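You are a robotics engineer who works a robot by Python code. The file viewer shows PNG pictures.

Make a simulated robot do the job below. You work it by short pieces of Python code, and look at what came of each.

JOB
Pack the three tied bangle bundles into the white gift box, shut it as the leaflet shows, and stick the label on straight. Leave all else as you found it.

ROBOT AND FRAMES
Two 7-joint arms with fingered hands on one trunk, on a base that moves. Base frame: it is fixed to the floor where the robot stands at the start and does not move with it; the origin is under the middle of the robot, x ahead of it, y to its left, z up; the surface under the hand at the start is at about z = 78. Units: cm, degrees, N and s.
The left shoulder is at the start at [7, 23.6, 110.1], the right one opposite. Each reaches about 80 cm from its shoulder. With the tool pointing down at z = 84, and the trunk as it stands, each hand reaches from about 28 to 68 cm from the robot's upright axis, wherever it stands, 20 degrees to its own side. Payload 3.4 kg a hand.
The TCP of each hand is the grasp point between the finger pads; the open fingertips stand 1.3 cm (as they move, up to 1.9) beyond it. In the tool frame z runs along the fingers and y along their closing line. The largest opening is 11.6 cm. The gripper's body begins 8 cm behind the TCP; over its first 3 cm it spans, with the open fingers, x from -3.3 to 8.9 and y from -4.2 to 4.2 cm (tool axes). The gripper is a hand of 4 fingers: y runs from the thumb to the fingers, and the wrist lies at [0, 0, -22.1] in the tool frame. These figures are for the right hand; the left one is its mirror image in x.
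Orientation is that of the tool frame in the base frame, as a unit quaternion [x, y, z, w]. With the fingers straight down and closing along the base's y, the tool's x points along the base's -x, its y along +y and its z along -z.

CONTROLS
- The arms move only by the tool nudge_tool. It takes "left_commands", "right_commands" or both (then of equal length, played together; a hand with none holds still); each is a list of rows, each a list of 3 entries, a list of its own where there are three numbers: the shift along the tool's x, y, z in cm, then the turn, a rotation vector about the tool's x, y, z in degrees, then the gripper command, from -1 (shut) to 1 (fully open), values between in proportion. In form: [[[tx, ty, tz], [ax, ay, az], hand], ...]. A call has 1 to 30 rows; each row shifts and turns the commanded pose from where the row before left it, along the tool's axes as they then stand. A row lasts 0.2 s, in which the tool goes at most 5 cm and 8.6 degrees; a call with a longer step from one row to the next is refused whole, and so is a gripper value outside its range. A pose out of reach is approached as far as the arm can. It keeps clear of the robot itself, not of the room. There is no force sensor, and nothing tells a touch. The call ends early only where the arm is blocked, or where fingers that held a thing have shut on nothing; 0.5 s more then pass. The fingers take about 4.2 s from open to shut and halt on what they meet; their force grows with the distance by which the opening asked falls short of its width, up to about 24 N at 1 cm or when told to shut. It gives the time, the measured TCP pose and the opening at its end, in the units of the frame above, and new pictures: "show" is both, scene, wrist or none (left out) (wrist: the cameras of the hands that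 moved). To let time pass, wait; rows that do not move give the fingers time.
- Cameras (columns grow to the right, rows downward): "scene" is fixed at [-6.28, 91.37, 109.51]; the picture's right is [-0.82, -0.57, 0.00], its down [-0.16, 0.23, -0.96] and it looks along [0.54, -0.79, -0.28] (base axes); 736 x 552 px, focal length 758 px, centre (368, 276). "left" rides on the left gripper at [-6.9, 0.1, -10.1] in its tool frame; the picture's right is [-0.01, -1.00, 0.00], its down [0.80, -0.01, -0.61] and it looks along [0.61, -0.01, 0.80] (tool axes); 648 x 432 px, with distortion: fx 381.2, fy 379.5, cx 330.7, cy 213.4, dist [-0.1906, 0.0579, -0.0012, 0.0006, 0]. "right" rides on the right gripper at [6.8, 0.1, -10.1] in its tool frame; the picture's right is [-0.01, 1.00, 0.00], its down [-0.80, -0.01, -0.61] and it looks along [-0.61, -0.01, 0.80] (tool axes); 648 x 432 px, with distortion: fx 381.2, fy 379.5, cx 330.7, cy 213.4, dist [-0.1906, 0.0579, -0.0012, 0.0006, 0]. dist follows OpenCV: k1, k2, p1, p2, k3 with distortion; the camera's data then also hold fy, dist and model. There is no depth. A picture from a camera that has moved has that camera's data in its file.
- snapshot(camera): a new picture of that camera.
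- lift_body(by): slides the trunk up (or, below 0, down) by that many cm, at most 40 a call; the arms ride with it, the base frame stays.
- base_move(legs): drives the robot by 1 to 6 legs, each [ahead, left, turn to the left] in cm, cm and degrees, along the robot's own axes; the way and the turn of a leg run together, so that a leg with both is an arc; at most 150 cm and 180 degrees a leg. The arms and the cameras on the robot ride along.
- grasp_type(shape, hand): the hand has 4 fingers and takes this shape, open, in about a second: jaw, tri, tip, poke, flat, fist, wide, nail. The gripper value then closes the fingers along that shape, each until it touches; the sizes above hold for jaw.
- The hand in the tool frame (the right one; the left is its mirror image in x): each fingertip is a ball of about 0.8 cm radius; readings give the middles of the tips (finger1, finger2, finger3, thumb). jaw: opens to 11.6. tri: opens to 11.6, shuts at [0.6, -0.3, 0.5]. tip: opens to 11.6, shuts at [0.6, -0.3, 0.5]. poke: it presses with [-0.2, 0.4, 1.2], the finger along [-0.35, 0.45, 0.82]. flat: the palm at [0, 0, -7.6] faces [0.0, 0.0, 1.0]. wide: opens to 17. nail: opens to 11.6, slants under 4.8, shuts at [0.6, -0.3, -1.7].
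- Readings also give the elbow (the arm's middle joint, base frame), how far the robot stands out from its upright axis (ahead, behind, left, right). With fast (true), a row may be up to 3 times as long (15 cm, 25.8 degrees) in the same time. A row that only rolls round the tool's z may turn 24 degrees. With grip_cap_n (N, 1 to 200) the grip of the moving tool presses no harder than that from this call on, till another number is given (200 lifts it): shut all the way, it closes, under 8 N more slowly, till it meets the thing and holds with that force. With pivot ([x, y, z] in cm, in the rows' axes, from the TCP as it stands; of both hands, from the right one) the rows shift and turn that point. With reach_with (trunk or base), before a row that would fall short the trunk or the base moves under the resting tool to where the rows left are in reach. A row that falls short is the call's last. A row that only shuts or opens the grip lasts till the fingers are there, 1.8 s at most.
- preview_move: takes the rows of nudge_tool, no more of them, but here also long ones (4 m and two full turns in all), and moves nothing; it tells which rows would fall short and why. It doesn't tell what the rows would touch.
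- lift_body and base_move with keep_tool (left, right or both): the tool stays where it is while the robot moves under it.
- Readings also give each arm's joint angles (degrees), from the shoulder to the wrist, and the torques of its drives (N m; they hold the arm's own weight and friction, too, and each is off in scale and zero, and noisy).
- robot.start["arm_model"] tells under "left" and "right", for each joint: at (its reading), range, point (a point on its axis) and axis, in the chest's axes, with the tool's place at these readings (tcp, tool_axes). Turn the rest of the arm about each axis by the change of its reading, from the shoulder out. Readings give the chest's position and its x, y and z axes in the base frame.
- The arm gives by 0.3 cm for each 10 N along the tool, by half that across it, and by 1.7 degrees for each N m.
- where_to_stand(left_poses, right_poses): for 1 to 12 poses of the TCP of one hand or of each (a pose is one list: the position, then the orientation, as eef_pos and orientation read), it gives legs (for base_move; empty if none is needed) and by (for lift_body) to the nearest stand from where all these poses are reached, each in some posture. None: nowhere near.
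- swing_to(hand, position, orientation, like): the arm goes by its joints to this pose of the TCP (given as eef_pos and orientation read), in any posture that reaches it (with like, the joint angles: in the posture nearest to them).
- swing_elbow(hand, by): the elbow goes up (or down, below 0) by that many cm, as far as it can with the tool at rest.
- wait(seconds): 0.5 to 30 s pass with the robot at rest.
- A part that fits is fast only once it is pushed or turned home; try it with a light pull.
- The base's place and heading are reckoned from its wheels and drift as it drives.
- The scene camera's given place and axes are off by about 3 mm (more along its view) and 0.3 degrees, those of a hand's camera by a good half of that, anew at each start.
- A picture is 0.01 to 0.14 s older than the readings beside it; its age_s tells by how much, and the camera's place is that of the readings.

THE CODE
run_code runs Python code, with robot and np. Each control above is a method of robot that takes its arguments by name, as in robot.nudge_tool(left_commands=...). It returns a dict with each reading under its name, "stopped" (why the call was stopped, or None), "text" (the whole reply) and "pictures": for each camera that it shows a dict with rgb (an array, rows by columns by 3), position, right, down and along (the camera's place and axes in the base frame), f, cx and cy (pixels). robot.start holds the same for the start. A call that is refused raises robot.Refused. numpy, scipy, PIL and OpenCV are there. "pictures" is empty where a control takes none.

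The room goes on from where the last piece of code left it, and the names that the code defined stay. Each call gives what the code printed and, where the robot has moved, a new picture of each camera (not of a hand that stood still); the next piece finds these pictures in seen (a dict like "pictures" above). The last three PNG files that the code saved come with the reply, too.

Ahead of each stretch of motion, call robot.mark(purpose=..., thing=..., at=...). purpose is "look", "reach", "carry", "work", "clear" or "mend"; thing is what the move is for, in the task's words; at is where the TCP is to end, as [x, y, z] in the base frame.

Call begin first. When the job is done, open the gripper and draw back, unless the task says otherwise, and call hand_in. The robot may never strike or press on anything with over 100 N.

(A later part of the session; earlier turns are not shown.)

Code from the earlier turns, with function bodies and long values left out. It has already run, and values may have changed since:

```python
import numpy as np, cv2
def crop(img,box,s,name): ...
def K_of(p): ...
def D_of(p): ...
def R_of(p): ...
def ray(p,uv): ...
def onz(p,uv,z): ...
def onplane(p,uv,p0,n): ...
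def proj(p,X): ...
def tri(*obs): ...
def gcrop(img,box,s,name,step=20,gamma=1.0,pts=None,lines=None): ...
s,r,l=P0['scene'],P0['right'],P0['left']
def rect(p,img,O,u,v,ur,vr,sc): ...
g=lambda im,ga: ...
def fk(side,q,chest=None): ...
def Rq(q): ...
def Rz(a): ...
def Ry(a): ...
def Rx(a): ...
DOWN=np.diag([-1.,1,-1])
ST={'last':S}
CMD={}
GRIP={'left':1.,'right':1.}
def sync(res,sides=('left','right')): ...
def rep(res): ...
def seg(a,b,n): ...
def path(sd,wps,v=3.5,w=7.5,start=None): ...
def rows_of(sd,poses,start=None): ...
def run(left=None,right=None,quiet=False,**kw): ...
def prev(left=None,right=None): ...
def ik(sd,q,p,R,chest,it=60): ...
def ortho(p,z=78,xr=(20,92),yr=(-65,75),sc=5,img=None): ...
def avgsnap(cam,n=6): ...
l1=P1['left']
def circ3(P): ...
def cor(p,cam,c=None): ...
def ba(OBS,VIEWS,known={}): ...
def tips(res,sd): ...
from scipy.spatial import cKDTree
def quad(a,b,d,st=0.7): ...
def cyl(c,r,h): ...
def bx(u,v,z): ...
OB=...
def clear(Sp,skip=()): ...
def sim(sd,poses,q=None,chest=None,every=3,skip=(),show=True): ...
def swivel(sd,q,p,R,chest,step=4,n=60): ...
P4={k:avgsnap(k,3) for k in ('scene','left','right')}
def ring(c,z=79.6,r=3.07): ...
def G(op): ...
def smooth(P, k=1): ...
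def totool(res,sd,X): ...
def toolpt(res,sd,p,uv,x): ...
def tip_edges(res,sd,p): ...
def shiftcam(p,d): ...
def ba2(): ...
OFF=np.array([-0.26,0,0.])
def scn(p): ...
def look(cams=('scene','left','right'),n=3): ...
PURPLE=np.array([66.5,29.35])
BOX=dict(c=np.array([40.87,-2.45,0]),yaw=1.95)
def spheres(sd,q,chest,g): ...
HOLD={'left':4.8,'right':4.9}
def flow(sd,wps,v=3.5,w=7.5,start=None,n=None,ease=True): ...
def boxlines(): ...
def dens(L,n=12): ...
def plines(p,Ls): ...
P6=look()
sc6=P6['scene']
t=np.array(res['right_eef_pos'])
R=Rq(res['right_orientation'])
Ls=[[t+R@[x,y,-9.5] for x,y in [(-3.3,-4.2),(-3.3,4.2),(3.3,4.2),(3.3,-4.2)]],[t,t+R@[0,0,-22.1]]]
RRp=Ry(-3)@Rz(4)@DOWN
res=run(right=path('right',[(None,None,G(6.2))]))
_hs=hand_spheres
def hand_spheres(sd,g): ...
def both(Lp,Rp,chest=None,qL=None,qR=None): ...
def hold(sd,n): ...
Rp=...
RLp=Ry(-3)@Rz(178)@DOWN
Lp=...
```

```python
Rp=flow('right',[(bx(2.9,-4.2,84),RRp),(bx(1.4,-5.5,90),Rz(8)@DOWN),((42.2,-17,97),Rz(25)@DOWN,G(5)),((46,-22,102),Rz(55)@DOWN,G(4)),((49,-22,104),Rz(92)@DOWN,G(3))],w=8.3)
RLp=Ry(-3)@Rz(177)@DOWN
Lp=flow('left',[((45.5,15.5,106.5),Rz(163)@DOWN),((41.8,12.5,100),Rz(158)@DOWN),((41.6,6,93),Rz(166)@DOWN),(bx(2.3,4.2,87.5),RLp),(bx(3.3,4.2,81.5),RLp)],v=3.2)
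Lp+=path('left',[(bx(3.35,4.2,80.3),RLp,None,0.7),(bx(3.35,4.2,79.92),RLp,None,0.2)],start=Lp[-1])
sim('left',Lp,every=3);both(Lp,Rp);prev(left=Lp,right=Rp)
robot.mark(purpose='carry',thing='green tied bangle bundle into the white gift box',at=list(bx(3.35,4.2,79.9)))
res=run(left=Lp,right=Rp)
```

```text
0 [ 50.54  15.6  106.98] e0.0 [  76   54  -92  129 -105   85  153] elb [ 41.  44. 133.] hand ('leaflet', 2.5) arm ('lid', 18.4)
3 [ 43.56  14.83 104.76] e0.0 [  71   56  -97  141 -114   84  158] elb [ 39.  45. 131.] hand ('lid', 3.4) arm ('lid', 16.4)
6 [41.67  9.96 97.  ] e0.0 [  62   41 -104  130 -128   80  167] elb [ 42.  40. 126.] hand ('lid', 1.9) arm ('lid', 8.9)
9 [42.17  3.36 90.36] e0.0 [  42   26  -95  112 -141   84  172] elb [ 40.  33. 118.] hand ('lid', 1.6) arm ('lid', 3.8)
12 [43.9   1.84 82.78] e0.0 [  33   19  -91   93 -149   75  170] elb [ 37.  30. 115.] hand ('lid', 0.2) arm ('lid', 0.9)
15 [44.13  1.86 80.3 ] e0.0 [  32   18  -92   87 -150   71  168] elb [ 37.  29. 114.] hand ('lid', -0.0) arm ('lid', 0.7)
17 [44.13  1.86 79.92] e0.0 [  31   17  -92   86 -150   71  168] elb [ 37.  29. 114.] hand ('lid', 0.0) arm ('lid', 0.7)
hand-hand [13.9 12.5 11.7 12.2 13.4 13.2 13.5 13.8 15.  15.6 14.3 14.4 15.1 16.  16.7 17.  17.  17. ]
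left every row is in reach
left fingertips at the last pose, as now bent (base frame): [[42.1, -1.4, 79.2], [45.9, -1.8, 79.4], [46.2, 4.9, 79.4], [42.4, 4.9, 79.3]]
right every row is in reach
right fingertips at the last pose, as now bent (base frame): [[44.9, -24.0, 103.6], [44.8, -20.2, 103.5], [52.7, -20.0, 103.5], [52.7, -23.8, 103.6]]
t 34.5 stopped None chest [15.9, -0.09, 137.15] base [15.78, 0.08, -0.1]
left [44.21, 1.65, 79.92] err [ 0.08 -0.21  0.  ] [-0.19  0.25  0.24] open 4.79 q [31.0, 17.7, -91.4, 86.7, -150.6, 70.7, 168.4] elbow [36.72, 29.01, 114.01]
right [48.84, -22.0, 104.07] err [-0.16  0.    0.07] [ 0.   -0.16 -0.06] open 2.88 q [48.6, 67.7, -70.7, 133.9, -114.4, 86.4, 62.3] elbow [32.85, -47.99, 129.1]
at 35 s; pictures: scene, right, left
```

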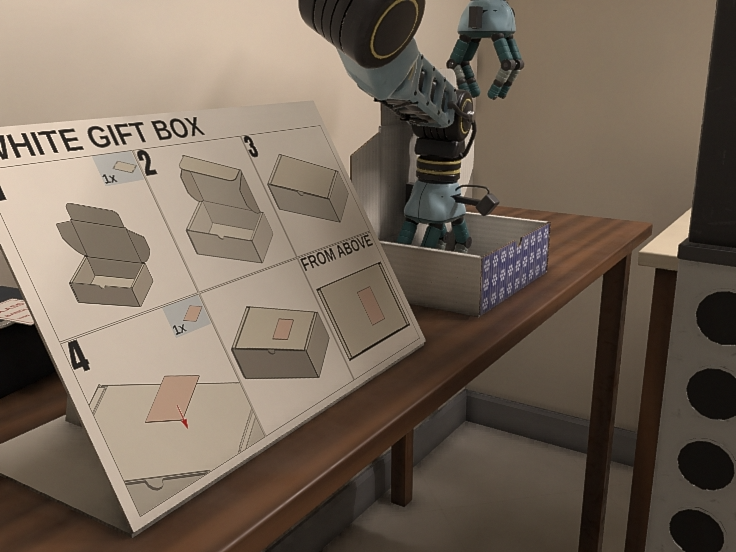

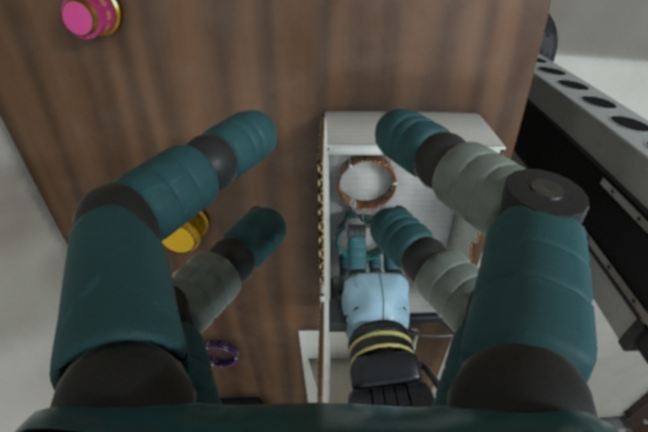

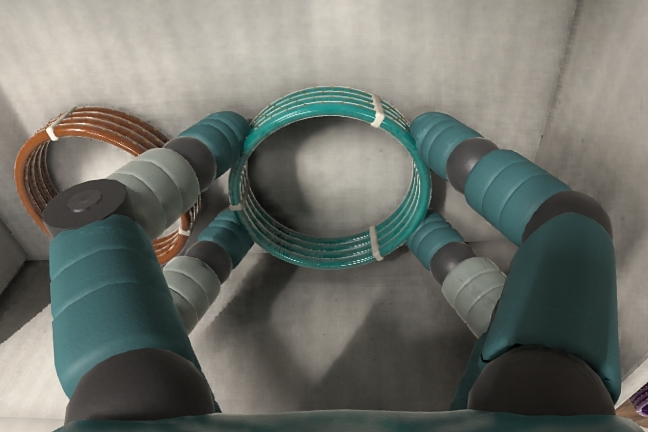

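```python
robot.mark(purpose='clear',thing='green tied bangle bundle',at=list(bx(2.3,4.2,87.5)))
res=run(left=path('left',[(bx(3.35,4.25,79.8),RLp),(None,None,G(6.2))]),quiet=True);HOLD['left']=None
P7=look(('left',),1)
RLq=Rz(175)@DOWN
Lp=flow('left',[(bx(2.9,4.2,84),RLp),(bx(2.0,4.4,88),RLp),((41.6,6,93.5),Rz(166)@DOWN),((41.8,12.5,100.5),Rz(158)@DOWN),((46,15.3,107),Rz(163)@DOWN),((55,16.5,107),Rz(168)@DOWN,G(7)),((64.5,26.5,100),RLq,G(7.8)),((*PURPLE,88),RLq)],v=4.0)
sim('left',Lp,every=2);prev(left=Lp)
robot.mark(purpose='reach',thing='purple tied bangle bundle',at=[*PURPLE,79.6])
res=run(left=Lp)
P8=look()
gcrop(P8['left']['rgb'],(150,0,510,260),3,'a.png',step=20,lines=[proj(P8['left'],ring(PURPLE))])
gcrop(P8['right']['rgb'],(280,90,540,400),3,'b.png',step=20,lines=plines(P8['right'],boxlines()[:1]))
```

```text
0 [44.01  1.86 81.32] e0.0 [  32   19  -91   90 -150   73  169] elb [ 37.  30. 114.] hand ('lid', 0.1) arm ('lid', 0.8)
2 [42.76  2.02 88.04] e0.0 [  34   23  -89  106 -148   84  172] elb [ 37.  32. 115.] hand ('lid', 1.4) arm ('lid', 2.6)
4 [41.6   6.5  94.08] e0.0 [  39   35  -87  122 -139   90  162] elb [ 38.  37. 119.] hand ('lid', 1.9) arm ('lid', 6.4)
6 [41.75 11.9  99.62] e0.0 [  44   48  -83  136 -131   92  154] elb [ 37.  42. 123.] hand ('lid', 2.2) arm ('lid', 11.5)
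8 [ 44.77  14.89 106.44] e0.0 [  51   55  -73  140 -116   96  152] elb [ 37.  44. 126.] hand ('lid', 2.4) arm ('leaflet', 17.6)
10 [ 51.82  16.01 107.  ] e0.0 [  55   52  -69  126 -112   96  146] elb [ 39.  43. 127.] hand ('leaflet', 2.5) arm ('leaflet', 17.5)
12 [ 58.36  18.61 106.2 ] e0.0 [  57   50  -68  112 -111   94  137] elb [ 40.  43. 127.] hand ('leaflet', 8.0) arm ('leaflet', 17.4)
14 [ 63.22  24.63 102.22] e0.0 [  55   51  -68   97 -112   87  126] elb [ 39.  43. 127.] hand ('leaflet', 9.6) arm ('leaflet', 17.2)
16 [65.47 27.8  96.87] e0.0 [  53   48  -69   84 -113   79  119] elb [ 39.  42. 126.] hand ('leaflet', 8.4) arm ('leaflet', 14.1)
18 [66.46 29.24 89.78] e0.0 [  49   41  -71   69 -115   70  112] elb [ 40.  40. 123.] hand ('leaflet', 9.3) arm ('leaflet', 9.8)
19 [66.5  29.35 88.  ] e0.0 [  48   39  -72   64 -115   68  110] elb [ 40.  39. 123.] hand ('leaflet', 10.0) arm ('leaflet', 8.7)
left every row is in reach
left fingertips at the last pose, as now bent (base frame): [[64.2, 25.4, 87.5], [68.0, 25.4, 87.4], [68.7, 33.0, 87.4], [64.9, 33.3, 87.5]]
t 40.8 stopped None chest [16.16, 0.03, 137.02] base [15.78, 0.08, -0.1]
left [66.46, 29.5, 87.93] err [-0.04  0.15 -0.07] [ 0.    0.   -0.04] open 7.73 q [47.5, 40.4, -71.3, 66.6, -115.5, 68.3, 110.7] elbow [40.25, 39.2, 122.56]
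right [48.77, -21.9, 104.06] err [-0.23  0.1   0.06] [-0.08 -0.24 -0.06] open 2.88 q [48.7, 67.8, -70.5, 134.2, -114.3, 86.5, 62.4] elbow [32.85, -47.99, 129.1]
at 41 s; pictures: scene, left, a.png, b.png
```

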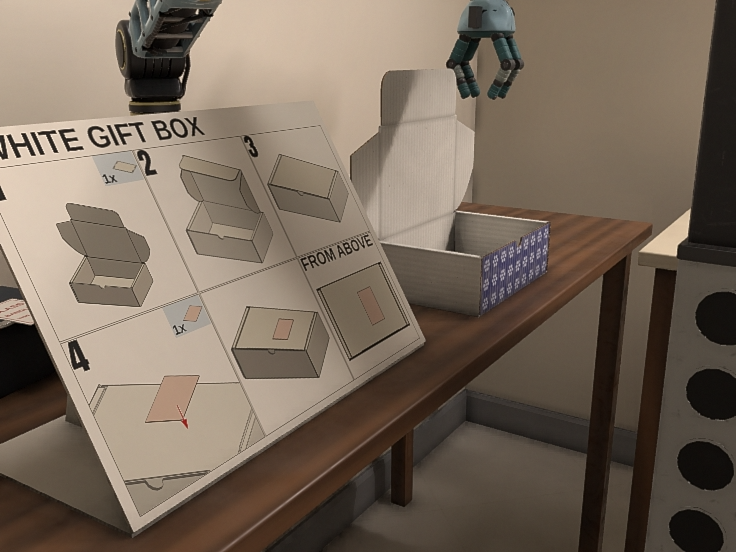

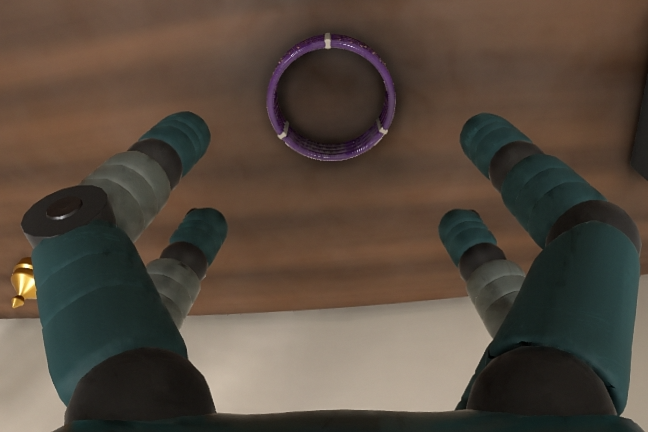

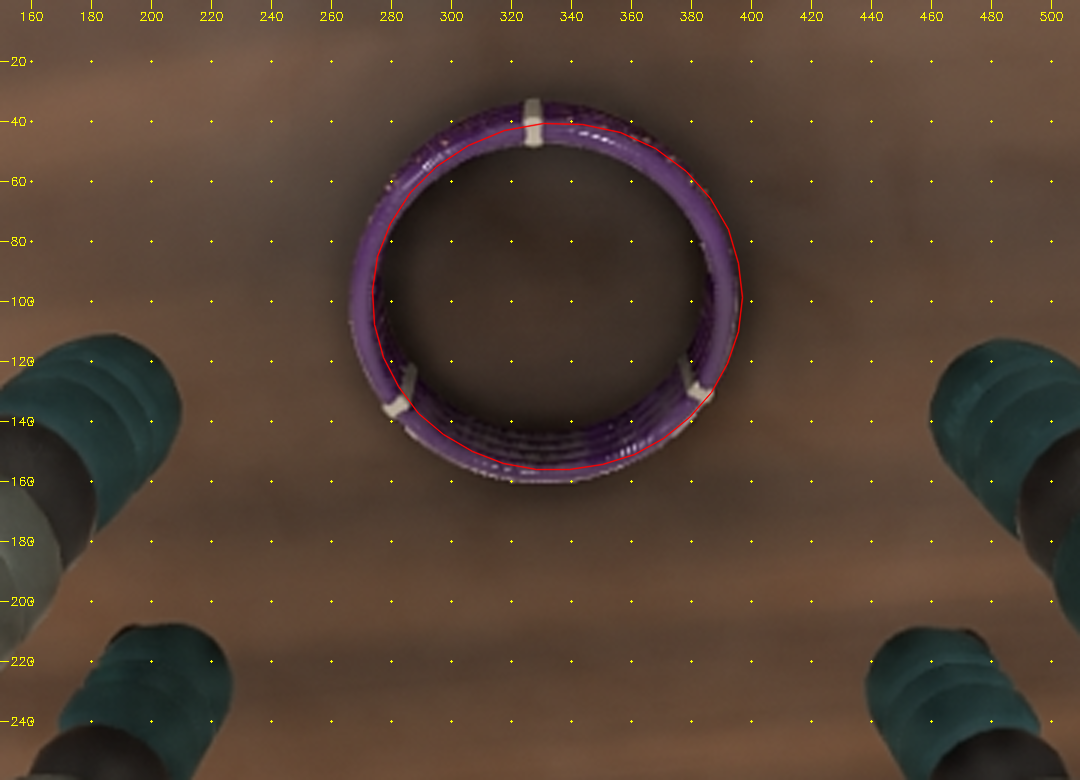

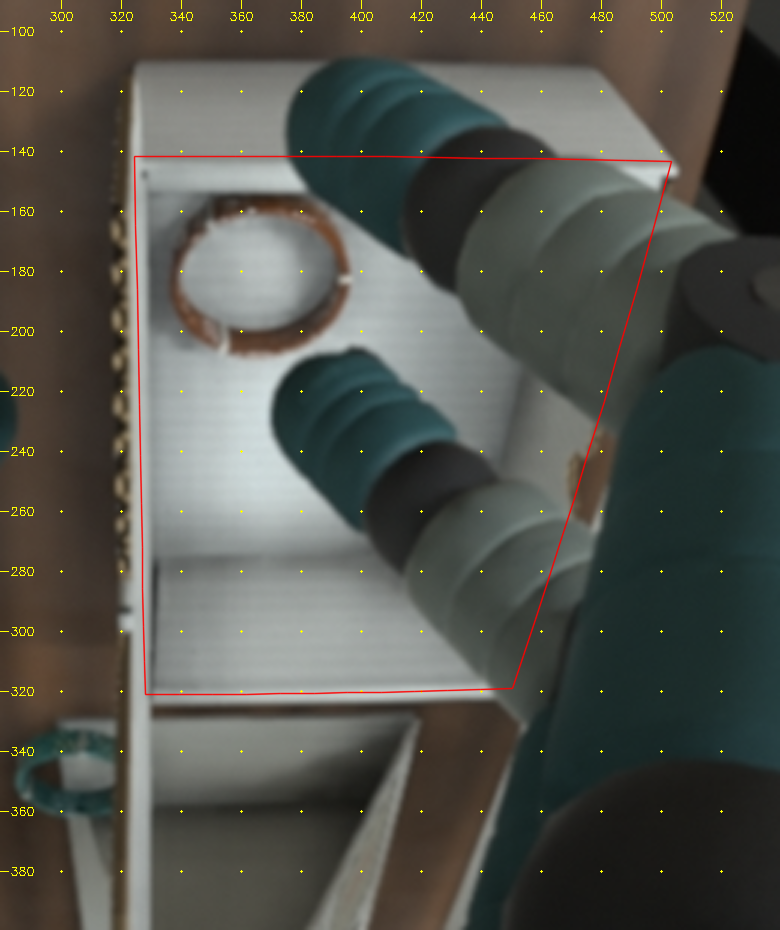

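```python
gcrop(P7['left']['rgb'],(0,0,648,432),2,'a.png',step=40)
r8=cor(avgsnap('right',10),'right')
gcrop(r8['rgb'],(190,300,370,400),7,'b.png',step=10,gamma=0.6)
print(onz(r8,(305,347),79),onz(r8,(299.5,330),78.3))
print(res['text'])
```

```text
[51.63 26.37 79.  ] [52.47 22.52 78.3 ]
time_s: 40.8
left_eef_pos: [66.46, 29.5, 87.93]
left_orientation: [0.999, -0.044, 0.0, 0.0]
left_opening: 7.73
left_shape: jaw
left_fingertips: [[-1.95, 4.6, 0.57], [1.9, 4.58, 0.5], [1.88, -4.6, 0.46], [-1.93, -4.69, 0.49]]
left_joint angles: [47.5, 40.4, -71.3, 66.6, -115.5, 68.3, 110.7]
left_joint torques: [13.35, 2.68, 3.95, 1.16, -0.24, -0.08, 0.27]
left_elbow: [40.25, 39.2, 122.56]
right_eef_pos: [48.77, -21.9, 104.06]
right_orientation: [0.719, -0.695, 0.002, -0.001]
right_opening: 2.88
right_shape: jaw
right_fingertips: [[1.87, 2.35, 0.48], [-1.88, 2.33, 0.51], [-1.9, -2.32, 0.46], [1.94, -2.27, 0.56]]
right_joint angles: [48.7, 67.8, -70.5, 134.2, -114.3, 86.5, 62.4]
right_joint torques: [7.62, 2.73, 4.04, 1.07, 0.0, 0.04, -0.12]
right_elbow: [32.85, -47.99, 129.1]
left joints allow a turn about the tool's z of: [280.0, -60.0]
trunk travel left (down, up): [-87.8, 6.2]
robot x, y, heading: [15.78, 0.08, -0.1]
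stands out: [55.4, 26.3, 46.2, 54.5]
chest position: [16.16, 0.03, 137.02]
chest axes: [[1.0, -0.0012, -0.0023], [0.0012, 1.0, 0.0001], [0.0023, -0.0001, 1.0]]
at 41 s; pictures: a.png, b.png
```

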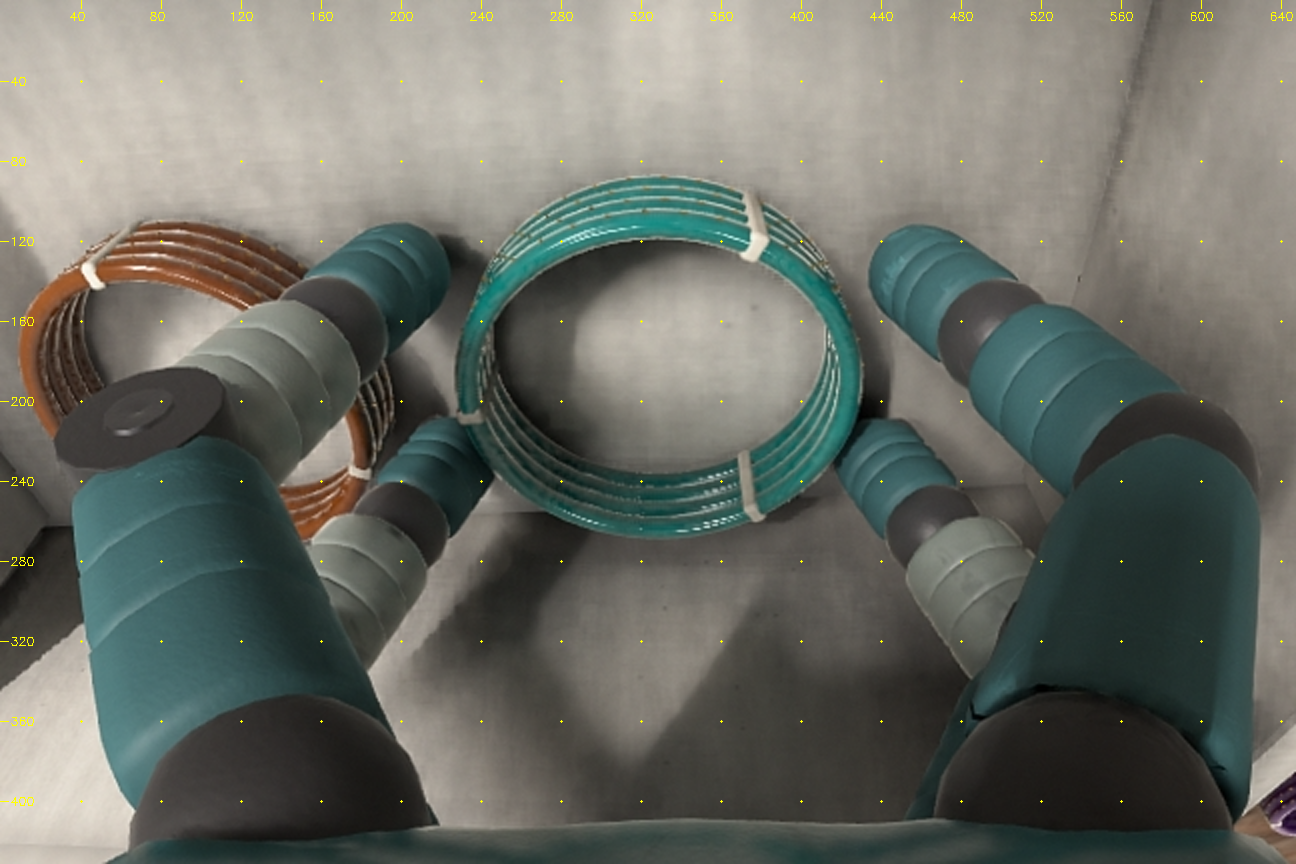

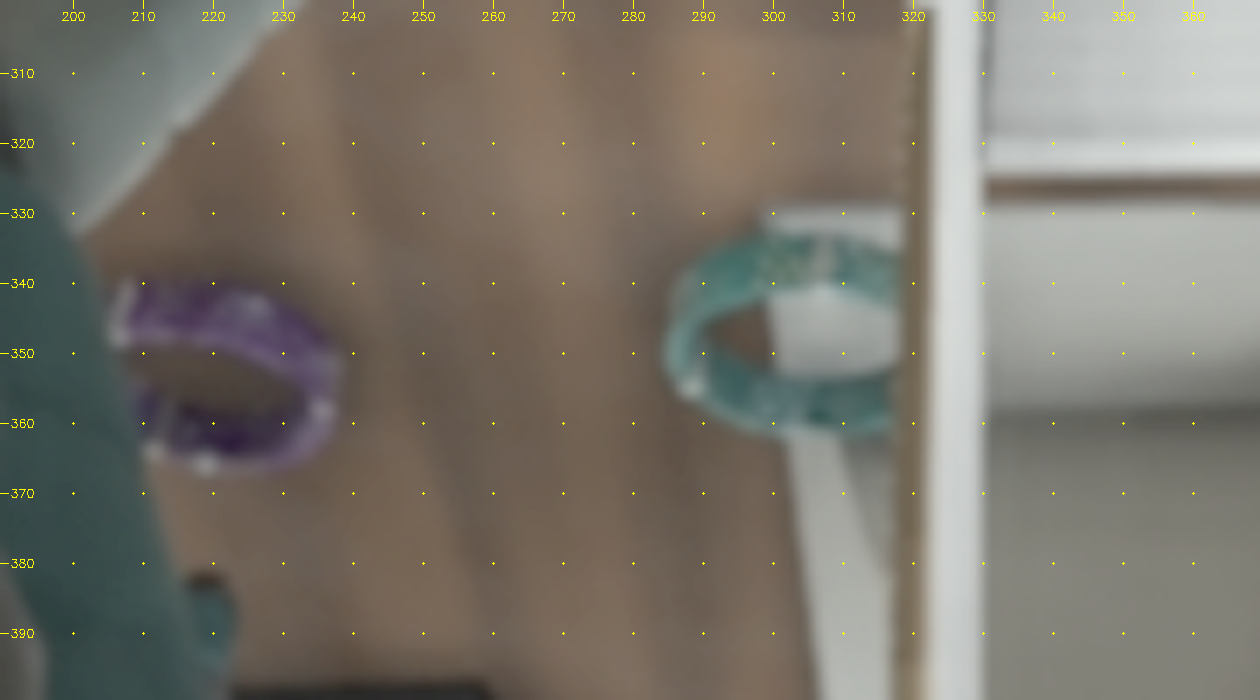

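```python
c,rad=circ3([onz(P8['left'],uv,79.6) for uv in [(327.3,43),(281.5,135.5),(382.7,130.5)]]);print(c,rad);PURPLE=c
Lp=path('left',[((*PURPLE,81),RLq,None,2.5),((*PURPLE,79.55),RLq,None,0.75),(None,None,-1)])
sim('left',Lp,every=2)
res=run(left=Lp,grip_cap_n=6);print(res['left_fingertips']);HOLD['left']=4.8
```

```text
[66.59 29.1 ] 3.0670997289662623
0 [66.53 29.27 85.67] e0.0 [  47   37  -72   60 -116   65  109] elb [ 41.  38. 122.] hand ('leaflet', 11.1) arm ('leaflet', 7.3)
2 [66.59 29.1  81.  ] e0.0 [  45   28  -72   44 -115   59  102] elb [ 42.  34. 120.] hand ('leaflet', 9.8) arm ('leaflet', 5.0)
4 [66.59 29.1  79.55] e0.0 [  45   24  -72   37 -114   57   99] elb [ 42.  32. 119.] hand ('leaflet', 9.3) arm ('leaflet', 4.3)
5 [66.59 29.1  79.55] e0.0 [  45   24  -72   37 -114   57   99] elb [ 42.  32. 119.] hand ('leaflet', 9.3) arm ('leaflet', 4.3)
t 44.6 stopped None chest [16.18, -0.0, 137.02] base [15.78, 0.08, -0.1]
left [66.65, 29.09, 79.41] err [ 0.06 -0.01 -0.14] [-0.   -0.11 -0.04] open 4.95 q [44.7, 25.3, -71.9, 39.0, -114.6, 56.8, 99.3] elbow [41.31, 32.73, 119.37]
right [48.79, -21.91, 104.05] err [-0.21  0.09  0.05] [-0.08 -0.08 -0.06] open 2.88 q [48.7, 67.8, -70.5, 134.2, -114.2, 86.5, 62.4] elbow [32.85, -47.99, 129.1]
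[[-1.93, 3.34, 0.48], [1.89, 3.34, 0.47], [1.91, -3.31, 0.53], [-1.92, -3.19, 0.4]]
at 45 s; pictures: scene, left
```

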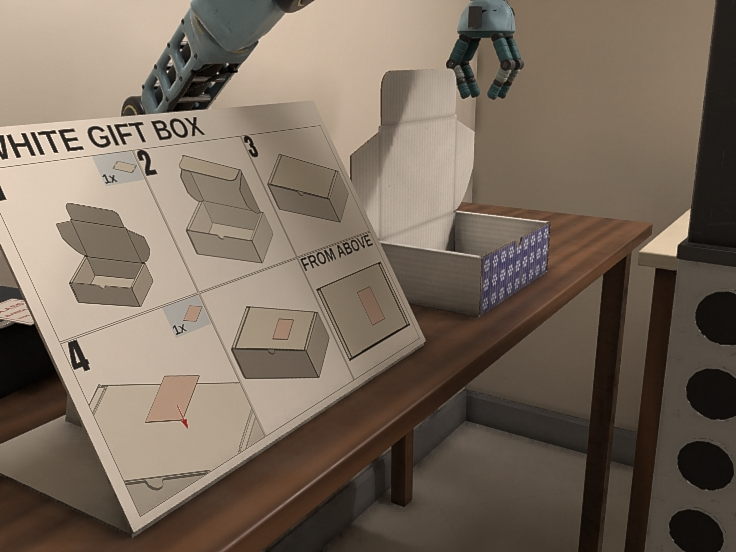

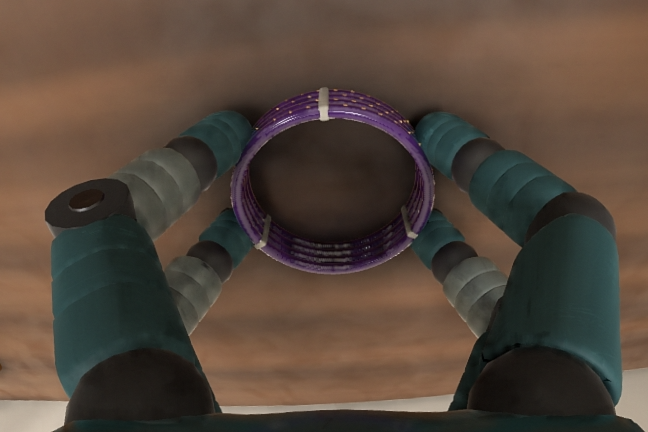

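```python
robot.mark(purpose='carry',thing='purple tied bangle bundle into the white gift box',at=list(bx(3.35,4.2,79.8)))
Lp=flow('left',[((*PURPLE,87),RLq),((64.5,26.5,99),RLq),((56,17,106.5),Rz(172)@DOWN),((50.5,15.5,107.3),Rz(172)@DOWN)],v=4.0)
sim('left',Lp,every=3)
res=run(left=Lp);P9=look(('left',),4)
gcrop(P9['left']['rgb'],(340,0,648,160),4,'a.png',step=20,gamma=0.8)
if res['left_opening']>4.5 and not res['stopped']:
    Lp=flow('left',[((45.5,15.4,106.5),Rz(163)@DOWN),((41.8,12.5,100),Rz(158)@DOWN),((41.6,6,93),Rz(166)@DOWN),(bx(2.3,4.2,87.5),RLp),(bx(3.25,4.2,81.5),RLp)],v=3.2)
    Lp+=path('left',[(bx(3.3,4.2,80.3),RLp,None,0.7),(bx(3.3,4.2,79.82),RLp,None,0.25)],start=Lp[-1])
    sim('left',Lp,every=4);prev(left=Lp)
    res=run(left=Lp)
```

```text
0 [66.59 29.1  81.12] e0.0 [  45   28  -72   45 -115   59  102] elb [ 41.  34. 120.] hand ('leaflet', 9.8) arm ('leaflet', 5.0)
3 [66.16 28.55 92.2 ] e0.0 [  50   44  -71   76 -115   74  115] elb [ 40.  41. 124.] hand ('leaflet', 8.5) arm ('leaflet', 11.2)
6 [ 62.91  24.26 101.75] e0.0 [  54   51  -68   98 -112   87  128] elb [ 39.  43. 127.] hand ('leaflet', 9.1) arm ('leaflet', 16.7)
9 [ 55.13  16.63 106.71] e0.0 [  55   50  -68  120 -111   96  146] elb [ 40.  43. 127.] hand ('leaflet', 4.8) arm ('leaflet', 16.9)
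11 [ 50.5  15.5 107.3] e0.0 [  53   52  -68  130 -112   97  154] elb [ 39.  43. 127.] hand ('lid', 2.6) arm ('leaflet', 17.0)
t 47.5 stopped None chest [15.99, -0.12, 137.27] base [15.78, 0.08, -0.1]
left [50.69, 15.47, 107.3] err [ 0.19 -0.03 -0.  ] [ 0.1  -0.24  0.2 ] open 4.92 q [53.2, 52.2, -68.3, 130.2, -112.4, 97.3, 154.6] elbow [38.71, 43.41, 126.74]
right [48.81, -21.91, 104.04] err [-0.19  0.09  0.04] [-0.08 -0.08 -0.06] open 2.88 q [48.6, 67.7, -70.7, 133.9, -114.5, 86.3, 62.3] elbow [33.22, -47.95, 129.48]
0 [ 49.04  15.49 107.24] e0.0 [  52   53  -69  132 -113   97  153] elb [ 38.  44. 127.] hand ('lid', 2.8) arm ('leaflet', 17.6)
4 [41.8  12.46 99.93] e0.0 [  43   50  -82  137 -131   92  152] elb [ 37.  42. 123.] hand ('lid', 2.4) arm ('lid', 11.9)
8 [42.07  3.68 90.68] e0.0 [  35   28  -88  113 -145   87  167] elb [ 38.  34. 117.] hand ('lid', 1.7) arm ('lid', 4.0)
12 [44.03  1.86 81.5 ] e0.0 [  31   19  -90   90 -151   74  168] elb [ 36.  30. 114.] hand ('lid', 0.1) arm ('lid', 0.8)
16 [44.08  1.86 79.82] e0.0 [  30   18  -90   86 -151   71  167] elb [ 36.  29. 114.] hand ('lid', 0.1) arm ('lid', 0.7)
left every row is in reach
left fingertips at the last pose, as now bent (base frame): [[42.1, -1.4, 79.2], [45.9, -1.7, 79.4], [46.2, 5.0, 79.4], [42.4, 5.1, 79.3]]
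t 51.7 stopped None chest [16.01, -0.15, 137.07] base [15.78, 0.08, -0.1]
left [43.98, 1.68, 79.91] err [-0.1  -0.18  0.09] [0.04 0.13 0.02] open 4.92 q [30.2, 17.8, -90.6, 86.9, -151.3, 71.2, 167.9] elbow [36.18, 29.11, 114.03]
right [48.76, -21.94, 104.05] err [-0.24  0.06  0.05] [ 0.   -0.16 -0.06] open 2.88 q [48.7, 67.7, -70.6, 134.0, -114.3, 86.5, 62.3] elbow [32.91, -48.02, 129.54]
at 52 s; pictures: scene, left, a.png
```

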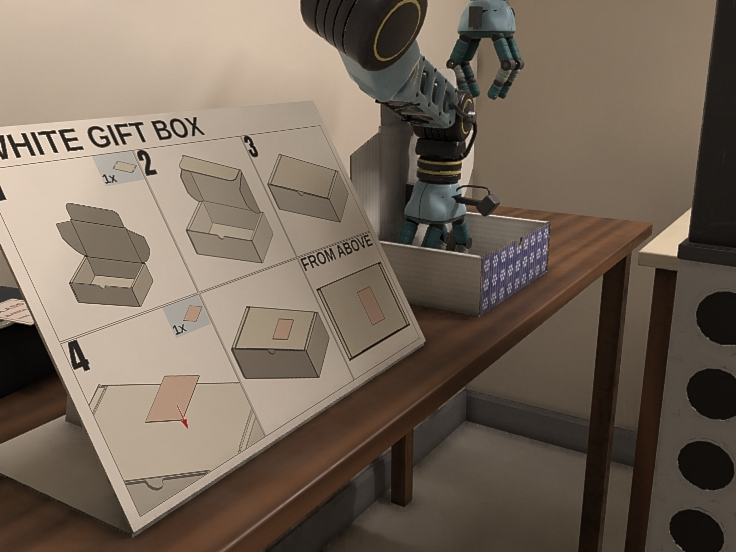

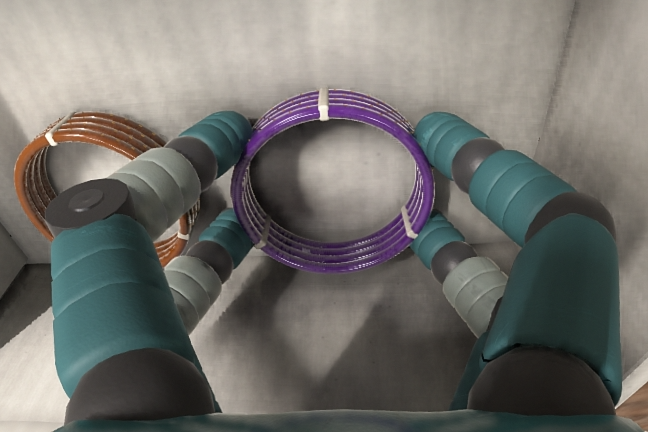

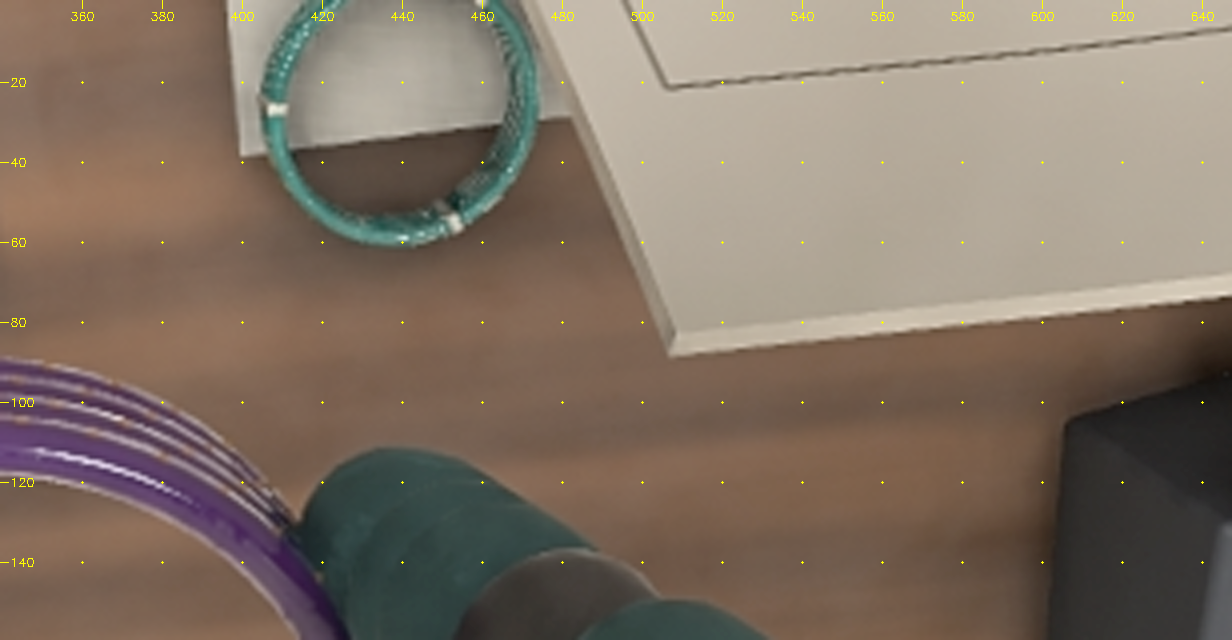

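```python
robot.mark(purpose='clear',thing='purple tied bangle bundle',at=list(bx(3.0,4.2,84.5)))
res=run(left=path('left',[(None,None,G(7.4))]));HOLD['left']=None;print(res['left_fingertips'])
if res['left_opening']>7:
    res=run(left=path('left',[(bx(3.3,4.2,82),None,None,1.1),(bx(3.0,4.2,84.5),None)]));print(res['left_fingertips'])
for z in (79.7,79.9): print(circ3([onz(P9['left'],uv,z) for uv in [(408.5,26.5),(453.5,55.5),(420,53),(471.5,25),(416,7),(467,7),(438,59.5)]]))
print(onz(P9['left'],(399.5,38.5),78.3))
ll=cor(shiftcam(l,OFF),'left');ll1=cor(shiftcam(l1,OFF),'left')
print('gusset',tri((ll,(249,67)),(ll1,(277,27))),tri((ll,(350,50)),(ll1,(344,16))),onplane(ll,(200,311),[0,30.3,0],[0,1,0]))
```

```text
t 52.9 stopped None chest [16.01, -0.15, 137.07] base [15.78, 0.08, -0.1]
left [44.13, 1.8, 79.65] err [ 0.05 -0.06 -0.17] [0.04 0.13 0.02] open 7.39 q [30.2, 17.7, -90.6, 86.7, -151.3, 71.1, 167.8] elbow [36.18, 29.11, 114.03]
right [48.76, -21.93, 104.05] err [-0.24  0.07  0.05] [ 0.   -0.16 -0.06] open 2.88 q [48.7, 67.7, -70.6, 134.0, -114.3, 86.5, 62.3] elbow [32.91, -48.02, 129.54]
[[-1.98, 4.53, 0.55], [1.9, 4.51, 0.52], [1.92, -4.45, 0.56], [-1.84, -4.52, 0.53]]
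t 54.1 stopped None chest [16.0, -0.15, 137.07] base [15.78, 0.08, -0.1]
left [43.88, 1.76, 84.53] err [ 0.1  -0.09  0.03] [-0.08  0.13  0.02] open 7.4 q [31.9, 21.2, -88.8, 97.8, -150.0, 78.9, 169.6] elbow [37.08, 30.95, 114.52]
right [48.75, -21.93, 104.05] err [-0.25  0.07  0.05] [ 0.   -0.16 -0.06] open 2.88 q [48.7, 67.7, -70.6, 134.0, -114.3, 86.5, 62.3] elbow [32.91, -48.02, 129.54]
[[-1.98, 4.53, 0.55], [1.9, 4.51, 0.52], [1.92, -4.45, 0.56], [-1.84, -4.52, 0.53]]
(array([51.45, 25.68]), np.float64(3.0676326179789783))
(array([51.41, 25.63]), np.float64(3.051220485766006))
[52.47 21.96 78.3 ]
gusset (array([51.26, 30.41, 78.5 ]), [0.2, 0.2]) (array([51.85, 21.95, 74.62]), [0.09, 0.09]) [45.57 30.3  98.67]
at 54 s; pictures: scene, left
```

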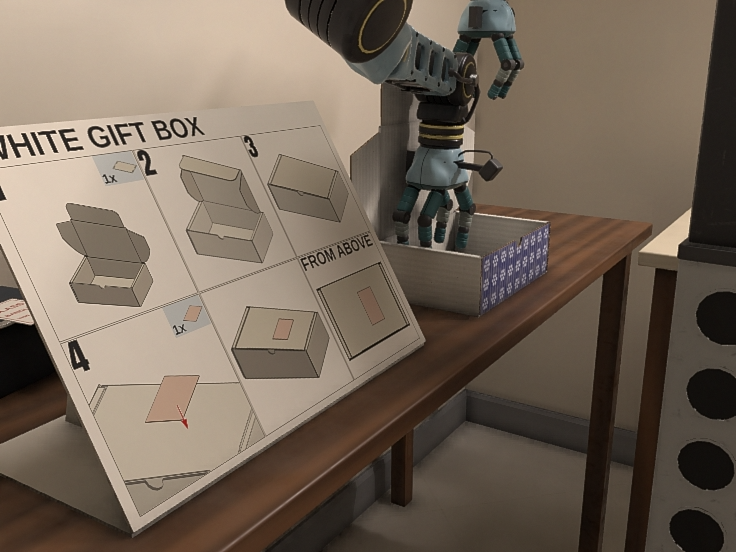

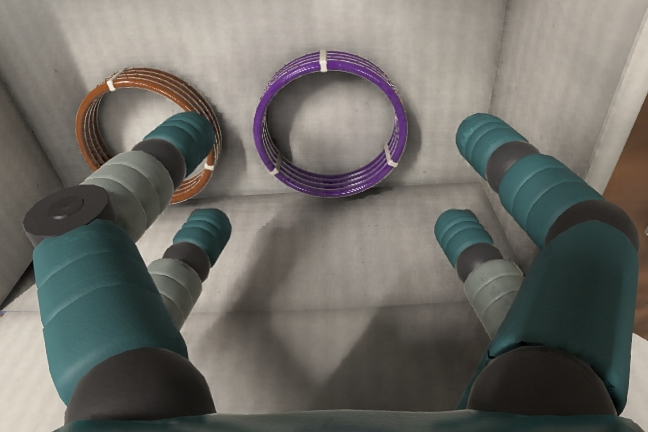

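```python
def trimesh(a,b,c,st=0.6):
    a,b,c=map(np.array,(a,b,c));n=int(max(np.linalg.norm(b-a),np.linalg.norm(c-a))/st)+1
    return np.array([a+(b-a)*i/n+(c-a)*j/n for i in range(n+1) for j in range(n+1-i)])
OB['leaflet']=np.vstack([quad((33.8,21.2,78),(32.0,63.6,78),(48.8,21.95,104.7)),trimesh((51.6,30.3,78),(45.8,30.1,98.7),(34,29.6,78)),trimesh((50.5,56,78),(44.7,55.8,98.7),(33,55.3,78))])
TR={k:cKDTree(v+OFF) for k,v in OB.items()}
G2=np.array([51.43,25.65])
def dragpose(c,az,tilt,z):
    # wrist leans toward azimuth az; camera on the upper side; lower fingertip pair at c
    R=Rz(az)@Ry(tilt)@Rz(180)@DOWN
    return np.array([c[0],c[1],z])-R@[1.9,0,0.5],R
ch=res['chest position']
for az in (-30,-45,-60,-75):
    for tilt in (25,32,40):
        p,R=dragpose(G2+0.7*np.array([np.cos(np.radians(az)),np.sin(np.radians(az))]),az,tilt,79.3)
        q,e=ik('left',[45,25,-85,65,-122,60,130],p,R,ch);H,A=spheres('left',q,ch,-1);sw=swivel('left',q,p,R,ch,step=20,n=4)
        print(az,tilt,'e%.1f'%e,np.round(q),clear(H),[(k,clear(spheres('left',v,ch,-1)[1])[1]) for k,v in sw.items()])
```

```text
-30 25 e0.0 [  46.   33.  -92.   67. -112.   78.  101.] ('leaflet', 1.0) [(-3, -2.2), (-2, -1.2), (-1, -0.2), (0, 0.8), (1, 1.7), (2, 2.7), (3, 3.5)]
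-30 32 e0.0 [  47.   25.  -92.   55. -110.   83.   97.] ('leaflet', 1.4) [(-3, -1.7), (-2, -0.8), (-1, 0.3), (0, 1.4), (1, 2.6), (2, 3.4), (3, 4.0)]
-30 40 e0.0 [  47.   14.  -93.   35. -108.   89.   89.] ('leaflet', 1.8) [(-3, -0.2), (-2, 0.4), (-1, 1.0), (0, 1.7), (1, 2.4), (2, 3.0), (3, 3.5)]
-45 25 e0.0 [  47.   32.  -96.   70. -117.   77.   94.] ('leaflet', 1.2) [(-3, -2.9), (-2, -1.8), (-1, -0.8), (0, 0.2), (1, 1.3), (2, 2.1), (3, 2.6)]
-45 32 e0.0 [  48.   26.  -97.   60. -115.   83.   91.] ('leaflet', 1.5) [(-3, -1.9), (-2, -1.2), (-1, -0.1), (0, 0.9), (1, 1.7), (2, 2.6), (3, 3.3)]
-45 40 e0.0 [  48.   16.  -98.   45. -113.   89.   86.] ('leaflet', 1.7) [(-3, -1.8), (-2, -1.1), (-1, -0.1), (0, 0.8), (1, 1.7), (2, 2.6), (3, 3.4)]
-60 25 e0.0 [  49.   33. -101.   74. -122.   77.   87.] ('leaflet', 1.1) [(-3, -2.8), (-2, -2.3), (-1, -1.3), (0, -0.3), (1, 0.3), (2, 0.9), (3, 1.5)]
-60 32 e0.0 [  49.   26. -102.   67. -121.   82.   86.] ('leaflet', 1.3) [(-3, -3.3), (-2, -2.4), (-1, -1.3), (0, -0.3), (1, 0.7), (2, 1.7), (3, 2.6)]
-60 40 e0.0 [  49.   18. -103.   55. -119.   88.   83.] ('leaflet', 1.6) [(-3, -2.3), (-2, -2.0), (-1, -1.1), (0, 0.0), (1, 1.2), (2, 2.4), (3, 3.3)]
-75 25 e0.0 [  50.   33. -105.   79. -128.   75.   80.] ('leaflet', 1.2) [(-3, -3.4), (-2, -3.1), (-1, -2.5), (0, -1.8), (1, -1.0), (2, -0.2), (3, 0.5)]
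-75 32 e0.0 [  51.   27. -107.   73. -127.   81.   81.] ('leaflet', 1.5) [(-3, -2.6), (-2, -3.0), (-1, -2.3), (0, -1.3), (1, -0.2), (2, 1.0), (3, 1.8)]
-75 40 e0.0 [  50.   20. -109.   64. -126.   87.   80.] ('leaflet', 1.8) [(-3, -0.9), (-2, -1.4), (-1, -1.2), (0, -0.3), (1, 0.7), (2, 1.8)]
at 54 s; pictures: none, as the robot has not moved
```

```python
AZ=-25;dv=np.array([np.cos(np.radians(AZ)),np.sin(np.radians(AZ))]);RLg=Rz(180+AZ)@DOWN
Lp1=flow('left',[(bx(2.0,4.4,88),RLp),((41.6,6,93.5),Rz(166)@DOWN,G(6)),((41.8,12.5,100.5),Rz(158)@DOWN,G(4)),((46,15.3,107),RLg,G(2)),((53,16,106),RLg,G(0.5)),((58,19,99),RLg,-1)],v=4.0)
Q=sim('left',Lp1,every=2)
sw=swivel('left',Q[-1],Lp1[-1][0],RLg,ch,step=10,n=12)
for k in range(0,12,2):
    if k in sw: print(k,np.round(sw[k]),fk('left',sw[k],ch)[2][3])
def dragplan(st):
    a=flow('left',[(*dragpose(G2+3*dv,AZ,26,88),-1),(*dragpose(G2+0.7*dv,AZ,33,83),-1)],start=st)
    b=path('left',[(*dragpose(G2+0.7*dv,AZ,33,79.35),-1,1.3)],start=a[-1])
    c=[(*dragpose(G2+(0.7+13*f)*dv,AZ,33*(1-f),79.35-0.3*min(1,max(0,(f-0.2)*4))),-1) for f in np.linspace(0,1,11)[1:]]
    return a,b,c
for k in (6,8):
    a,b,c=dragplan(Lp1[-1]);print('k',k);sim('left',a+b+c,q=sw[k],every=2)
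```

```text
0 [43.3   1.89 86.06] e0.0 [  32   22  -89  102 -150   81  170] elb [ 37.  31. 115.] hand ('lid', 0.8) arm ('lid', 1.5)
2 [41.74  4.64 92.01] e0.0 [  36   30  -87  117 -143   89  165] elb [ 38.  35. 117.] hand ('lid', 1.9) arm ('lid', 5.0)
4 [41.68 10.26 97.79] e0.0 [  41   44  -84  132 -135   92  156] elb [ 37.  40. 121.] hand ('lid', 2.1) arm ('lid', 9.6)
6 [ 43.25  14.21 104.55] e0.0 [  48   54  -76  141 -121   95  149] elb [ 37.  44. 125.] hand ('lid', 3.8) arm ('lid', 16.1)
8 [ 49.65  15.66 106.68] e0.0 [  54   53  -70  131 -113   96  138] elb [ 38.  44. 127.] hand ('lid', 3.0) arm ('leaflet', 17.7)
10 [ 55.89  17.1  103.62] e0.0 [  54   50  -71  116 -114   91  127] elb [ 39.  43. 126.] hand ('lid', 6.0) arm ('leaflet', 16.7)
12 [58. 19. 99.] e0.0 [  51   49  -73  107 -117   85  120] elb [ 39.  42. 125.] hand ('leaflet', 4.5) arm ('leaflet', 14.1)
0 [  51.   49.  -73.  107. -117.   85.  120.] [ 38.84  42.34 125.32]
2 [  63.   50.  -87.  107. -112.   78.  123.] [ 40.25  42.72 128.34]
4 [  75.   50. -101.  107. -107.   72.  126.] [ 41.6   42.58 131.37]
6 [  86.   48. -114.  107. -101.   65.  128.] [ 42.93  41.89 134.51]
8 [  96.   43. -127.  107.  -95.   57.  129.] [ 44.25  40.51 137.81]
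10 [ 105.   37. -139.  107.  -88.   49.  129.] [ 45.49  38.27 141.2 ]
k 6
0 [57.41 19.89 98.09] e0.0 [  85   47 -115  105 -100   66  126] elb [ 43.  42. 134.] hand ('leaflet', 3.9) arm ('leaflet', 13.9)
2 [54.9  23.19 93.64] e0.0 [  80   43 -117   94  -93   70  118] elb [ 44.  40. 132.] hand ('leaflet', 1.4) arm ('leaflet', 11.0)
4 [52.3  25.31 88.14] e0.0 [  71   34 -119   77  -87   74  110] elb [ 45.  37. 128.] hand ('leaflet', 1.8) arm ('leaflet', 8.2)
6 [50.87 25.91 84.45] e0.0 [  65   27 -120   64  -84   75  105] elb [ 45.  34. 125.] hand ('leaflet', 1.8) arm ('leaflet', 5.7)
8 [50.87 25.91 82.02] e0.0 [  61   23 -120   56  -84   74  102] elb [ 45.  32. 123.] hand ('leaflet', 1.6) arm ('leaflet', 4.3)
10 [51.97 25.4  80.73] e0.0 [  60   22 -119   54  -84   71  101] elb [ 45.  31. 123.] hand ('leaflet', 2.3) arm ('leaflet', 4.1)
12 [54.19 24.36 80.44] e0.0 [  61   23 -119   56  -87   65  102] elb [ 45.  32. 123.] hand ('leaflet', 4.1) arm ('leaflet', 4.5)
14 [56.43 23.32 80.07] e0.0 [  61   24 -118   58  -89   59  104] elb [ 45.  32. 124.] hand ('leaflet', 5.7) arm ('leaflet', 4.8)
16 [58.69 22.26 79.87] e0.0 [  62   25 -118   59  -91   53  105] elb [ 45.  33. 124.] hand ('leaflet', 6.5) arm ('leaflet', 5.0)
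18 [60.98 21.2  79.66] e0.0 [  62   25 -117   59  -94   47  107] elb [ 45.  33. 124.] hand ('leaflet', 7.3) arm ('leaflet', 5.0)
19 [62.12 20.66 79.55] e0.0 [  62   25 -117   59  -96   44  108] elb [ 45.  33. 124.] hand ('leaflet', 7.8) arm ('leaflet', 5.0)
k 8
0 [57.41 19.89 98.09] e0.0 [  95   43 -128  105  -94   58  127] elb [ 44.  40. 137.] hand ('leaflet', 3.9) arm ('leaflet', 13.9)
2 [54.9  23.19 93.64] e0.0 [  89   38 -130   94  -86   63  118] elb [ 45.  39. 135.] hand ('leaflet', 1.4) arm ('leaflet', 11.0)
4 [52.3  25.31 88.14] e0.0 [  78   30 -130   77  -78   68  109] elb [ 47.  35. 130.] hand ('leaflet', 1.8) arm ('leaflet', 8.7)
6 [50.87 25.91 84.45] e0.0 [  70   24 -130   64  -75   71  104] elb [ 46.  33. 127.] hand ('leaflet', 1.8) arm ('leaflet', 6.4)
8 [50.87 25.91 82.02] e0.0 [  65   21 -130   56  -75   70  101] elb [ 46.  31. 125.] hand ('leaflet', 1.6) arm ('leaflet', 4.9)
10 [51.97 25.4  80.73] e0.0 [  64   20 -129   54  -75   67  100] elb [ 46.  31. 124.] hand ('leaflet', 2.3) arm ('leaflet', 4.6)
12 [54.19 24.36 80.44] e0.0 [  65   21 -129   56  -77   61  101] elb [ 46.  31. 124.] hand ('leaflet', 4.1) arm ('leaflet', 5.1)
14 [56.43 23.32 80.07] e0.0 [  66   21 -128   58  -80   55  103] elb [ 46.  31. 125.] hand ('leaflet', 5.7) arm ('leaflet', 5.4)
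16 [58.69 22.26 79.87] e0.0 [  67   22 -128   59  -82   49  105] elb [ 46.  32. 125.] hand ('leaflet', 6.5) arm ('leaflet', 5.6)
18 [60.98 21.2  79.66] e0.0 [  67   22 -128   59  -85   42  107] elb [ 46.  32. 125.] hand ('leaflet', 7.3) arm ('leaflet', 5.6)
19 [62.12 20.66 79.55] e0.0 [  66   22 -128   59  -87   39  108] elb [ 46.  32. 125.] hand ('leaflet', 7.8) arm ('leaflet', 5.6)
at 54 s; pictures: none, as the robot has not moved
```

```python
robot.mark(purpose='mend',thing='fallen green tied bangle bundle',at=[50.9,25.9,80.8])
res=run(left=Lp1)
if not res['stopped']:
    res=robot.swing_elbow(hand='left',by=8);ST['last']=res;rep(res)
    a=flow('left',[(*dragpose(G2+6.5*dv,AZ,18,88),-1),(*dragpose(G2+0.9*dv,AZ,33,82.5),-1)])
    sim('left',a,every=1);prev(left=a)
    res=run(left=a);print(res['left_fingertips'])
    P10=look(('left','right'));gcrop(P10['left']['rgb'],(0,0,648,432),2,'a.png',step=40,lines=[proj(P10['left'],ring(G2,79.85))])
```

```text
t 57.4 stopped None chest [16.12, -0.13, 137.22] base [15.78, 0.08, -0.1]
left [57.91, 19.11, 98.89] err [-0.09  0.11 -0.11] [-0.22  0.05  0.4 ] open 0.0 q [50.6, 49.6, -72.5, 108.0, -117.6, 84.5, 121.1] elbow [38.44, 42.53, 125.15]
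right [48.75, -21.81, 104.16] err [-0.25  0.19  0.16] [-0.08 -0.08 -0.06] open 2.88 q [48.6, 67.8, -70.7, 134.0, -114.5, 86.3, 62.3] elbow [33.1, -47.99, 129.39]
t 58.8 stopped None chest [16.0, 0.0, 136.99] base [15.78, 0.08, -0.1]
left [57.91, 19.08, 98.89] err [-0.09  0.08 -0.11] [-0.14 -0.09  0.4 ] open 0.0 q [81.8, 49.4, -109.1, 108.3, -104.0, 67.7, 127.9] elbow [42.13, 42.5, 133.01]
right [48.76, -21.79, 104.17] err [-0.24  0.21  0.17] [-0.08 -0.24 -0.06] open 2.88 q [48.8, 67.8, -70.5, 134.2, -114.1, 86.6, 62.4] elbow [32.81, -47.75, 129.31]
0 [57.96 19.64 97.64] e0.0 [  80   47 -110  104 -102   68  125] elb [ 43.  42. 133.] hand ('leaflet', 3.7) arm ('leaflet', 13.8)
1 [57.63 20.87 95.04] e0.0 [  78   44 -111   97 -100   68  121] elb [ 43.  41. 132.] hand ('leaflet', 2.5) arm ('leaflet', 12.3)
2 [56.88 22.27 92.01] e0.0 [  75   41 -112   89  -97   69  117] elb [ 44.  39. 130.] hand ('leaflet', 2.0) arm ('leaflet', 10.9)
3 [55.89 23.53 89.22] e0.0 [  71   37 -113   81  -94   71  112] elb [ 45.  38. 128.] hand ('leaflet', 2.7) arm ('leaflet', 9.7)
4 [54.21 24.66 86.68] e0.0 [  67   32 -114   72  -90   74  108] elb [ 45.  36. 126.] hand ('leaflet', 3.6) arm ('leaflet', 8.0)
5 [52.17 25.46 84.82] e0.0 [  64   29 -115   66  -88   76  105] elb [ 45.  34. 125.] hand ('leaflet', 2.8) arm ('leaflet', 6.2)
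6 [51.05 25.83 83.95] e0.0 [  62   27 -115   62  -88   77  104] elb [ 45.  34. 124.] hand ('leaflet', 1.9) arm ('leaflet', 5.2)
left every row is in reach
left fingertips at the last pose, as now bent (base frame): [[49.0, 25.9, 84.5], [51.9, 24.6, 82.4], [52.5, 25.8, 82.4], [49.5, 27.0, 84.5]]
t 60.8 stopped None chest [16.01, -0.02, 136.99] base [15.78, 0.08, -0.1]
left [50.99, 25.78, 83.92] err [-0.06 -0.05 -0.03] [-0.09  0.1   0.21] open 0.0 q [61.4, 28.1, -113.8, 63.6, -89.0, 77.9, 104.9] elbow [44.45, 34.31, 123.84]
right [48.76, -21.82, 104.16] err [-0.24  0.18  0.16] [-0.08 -0.24 -0.06] open 2.88 q [48.8, 67.9, -70.5, 134.2, -114.2, 86.6, 62.4] elbow [33.0, -47.82, 129.25]
[[-1.85, 0.74, 0.43], [1.85, 0.65, 0.42], [1.9, -0.62, 0.39], [-1.92, -0.44, 0.4]]
at 61 s; pictures: scene, left, a.png
```

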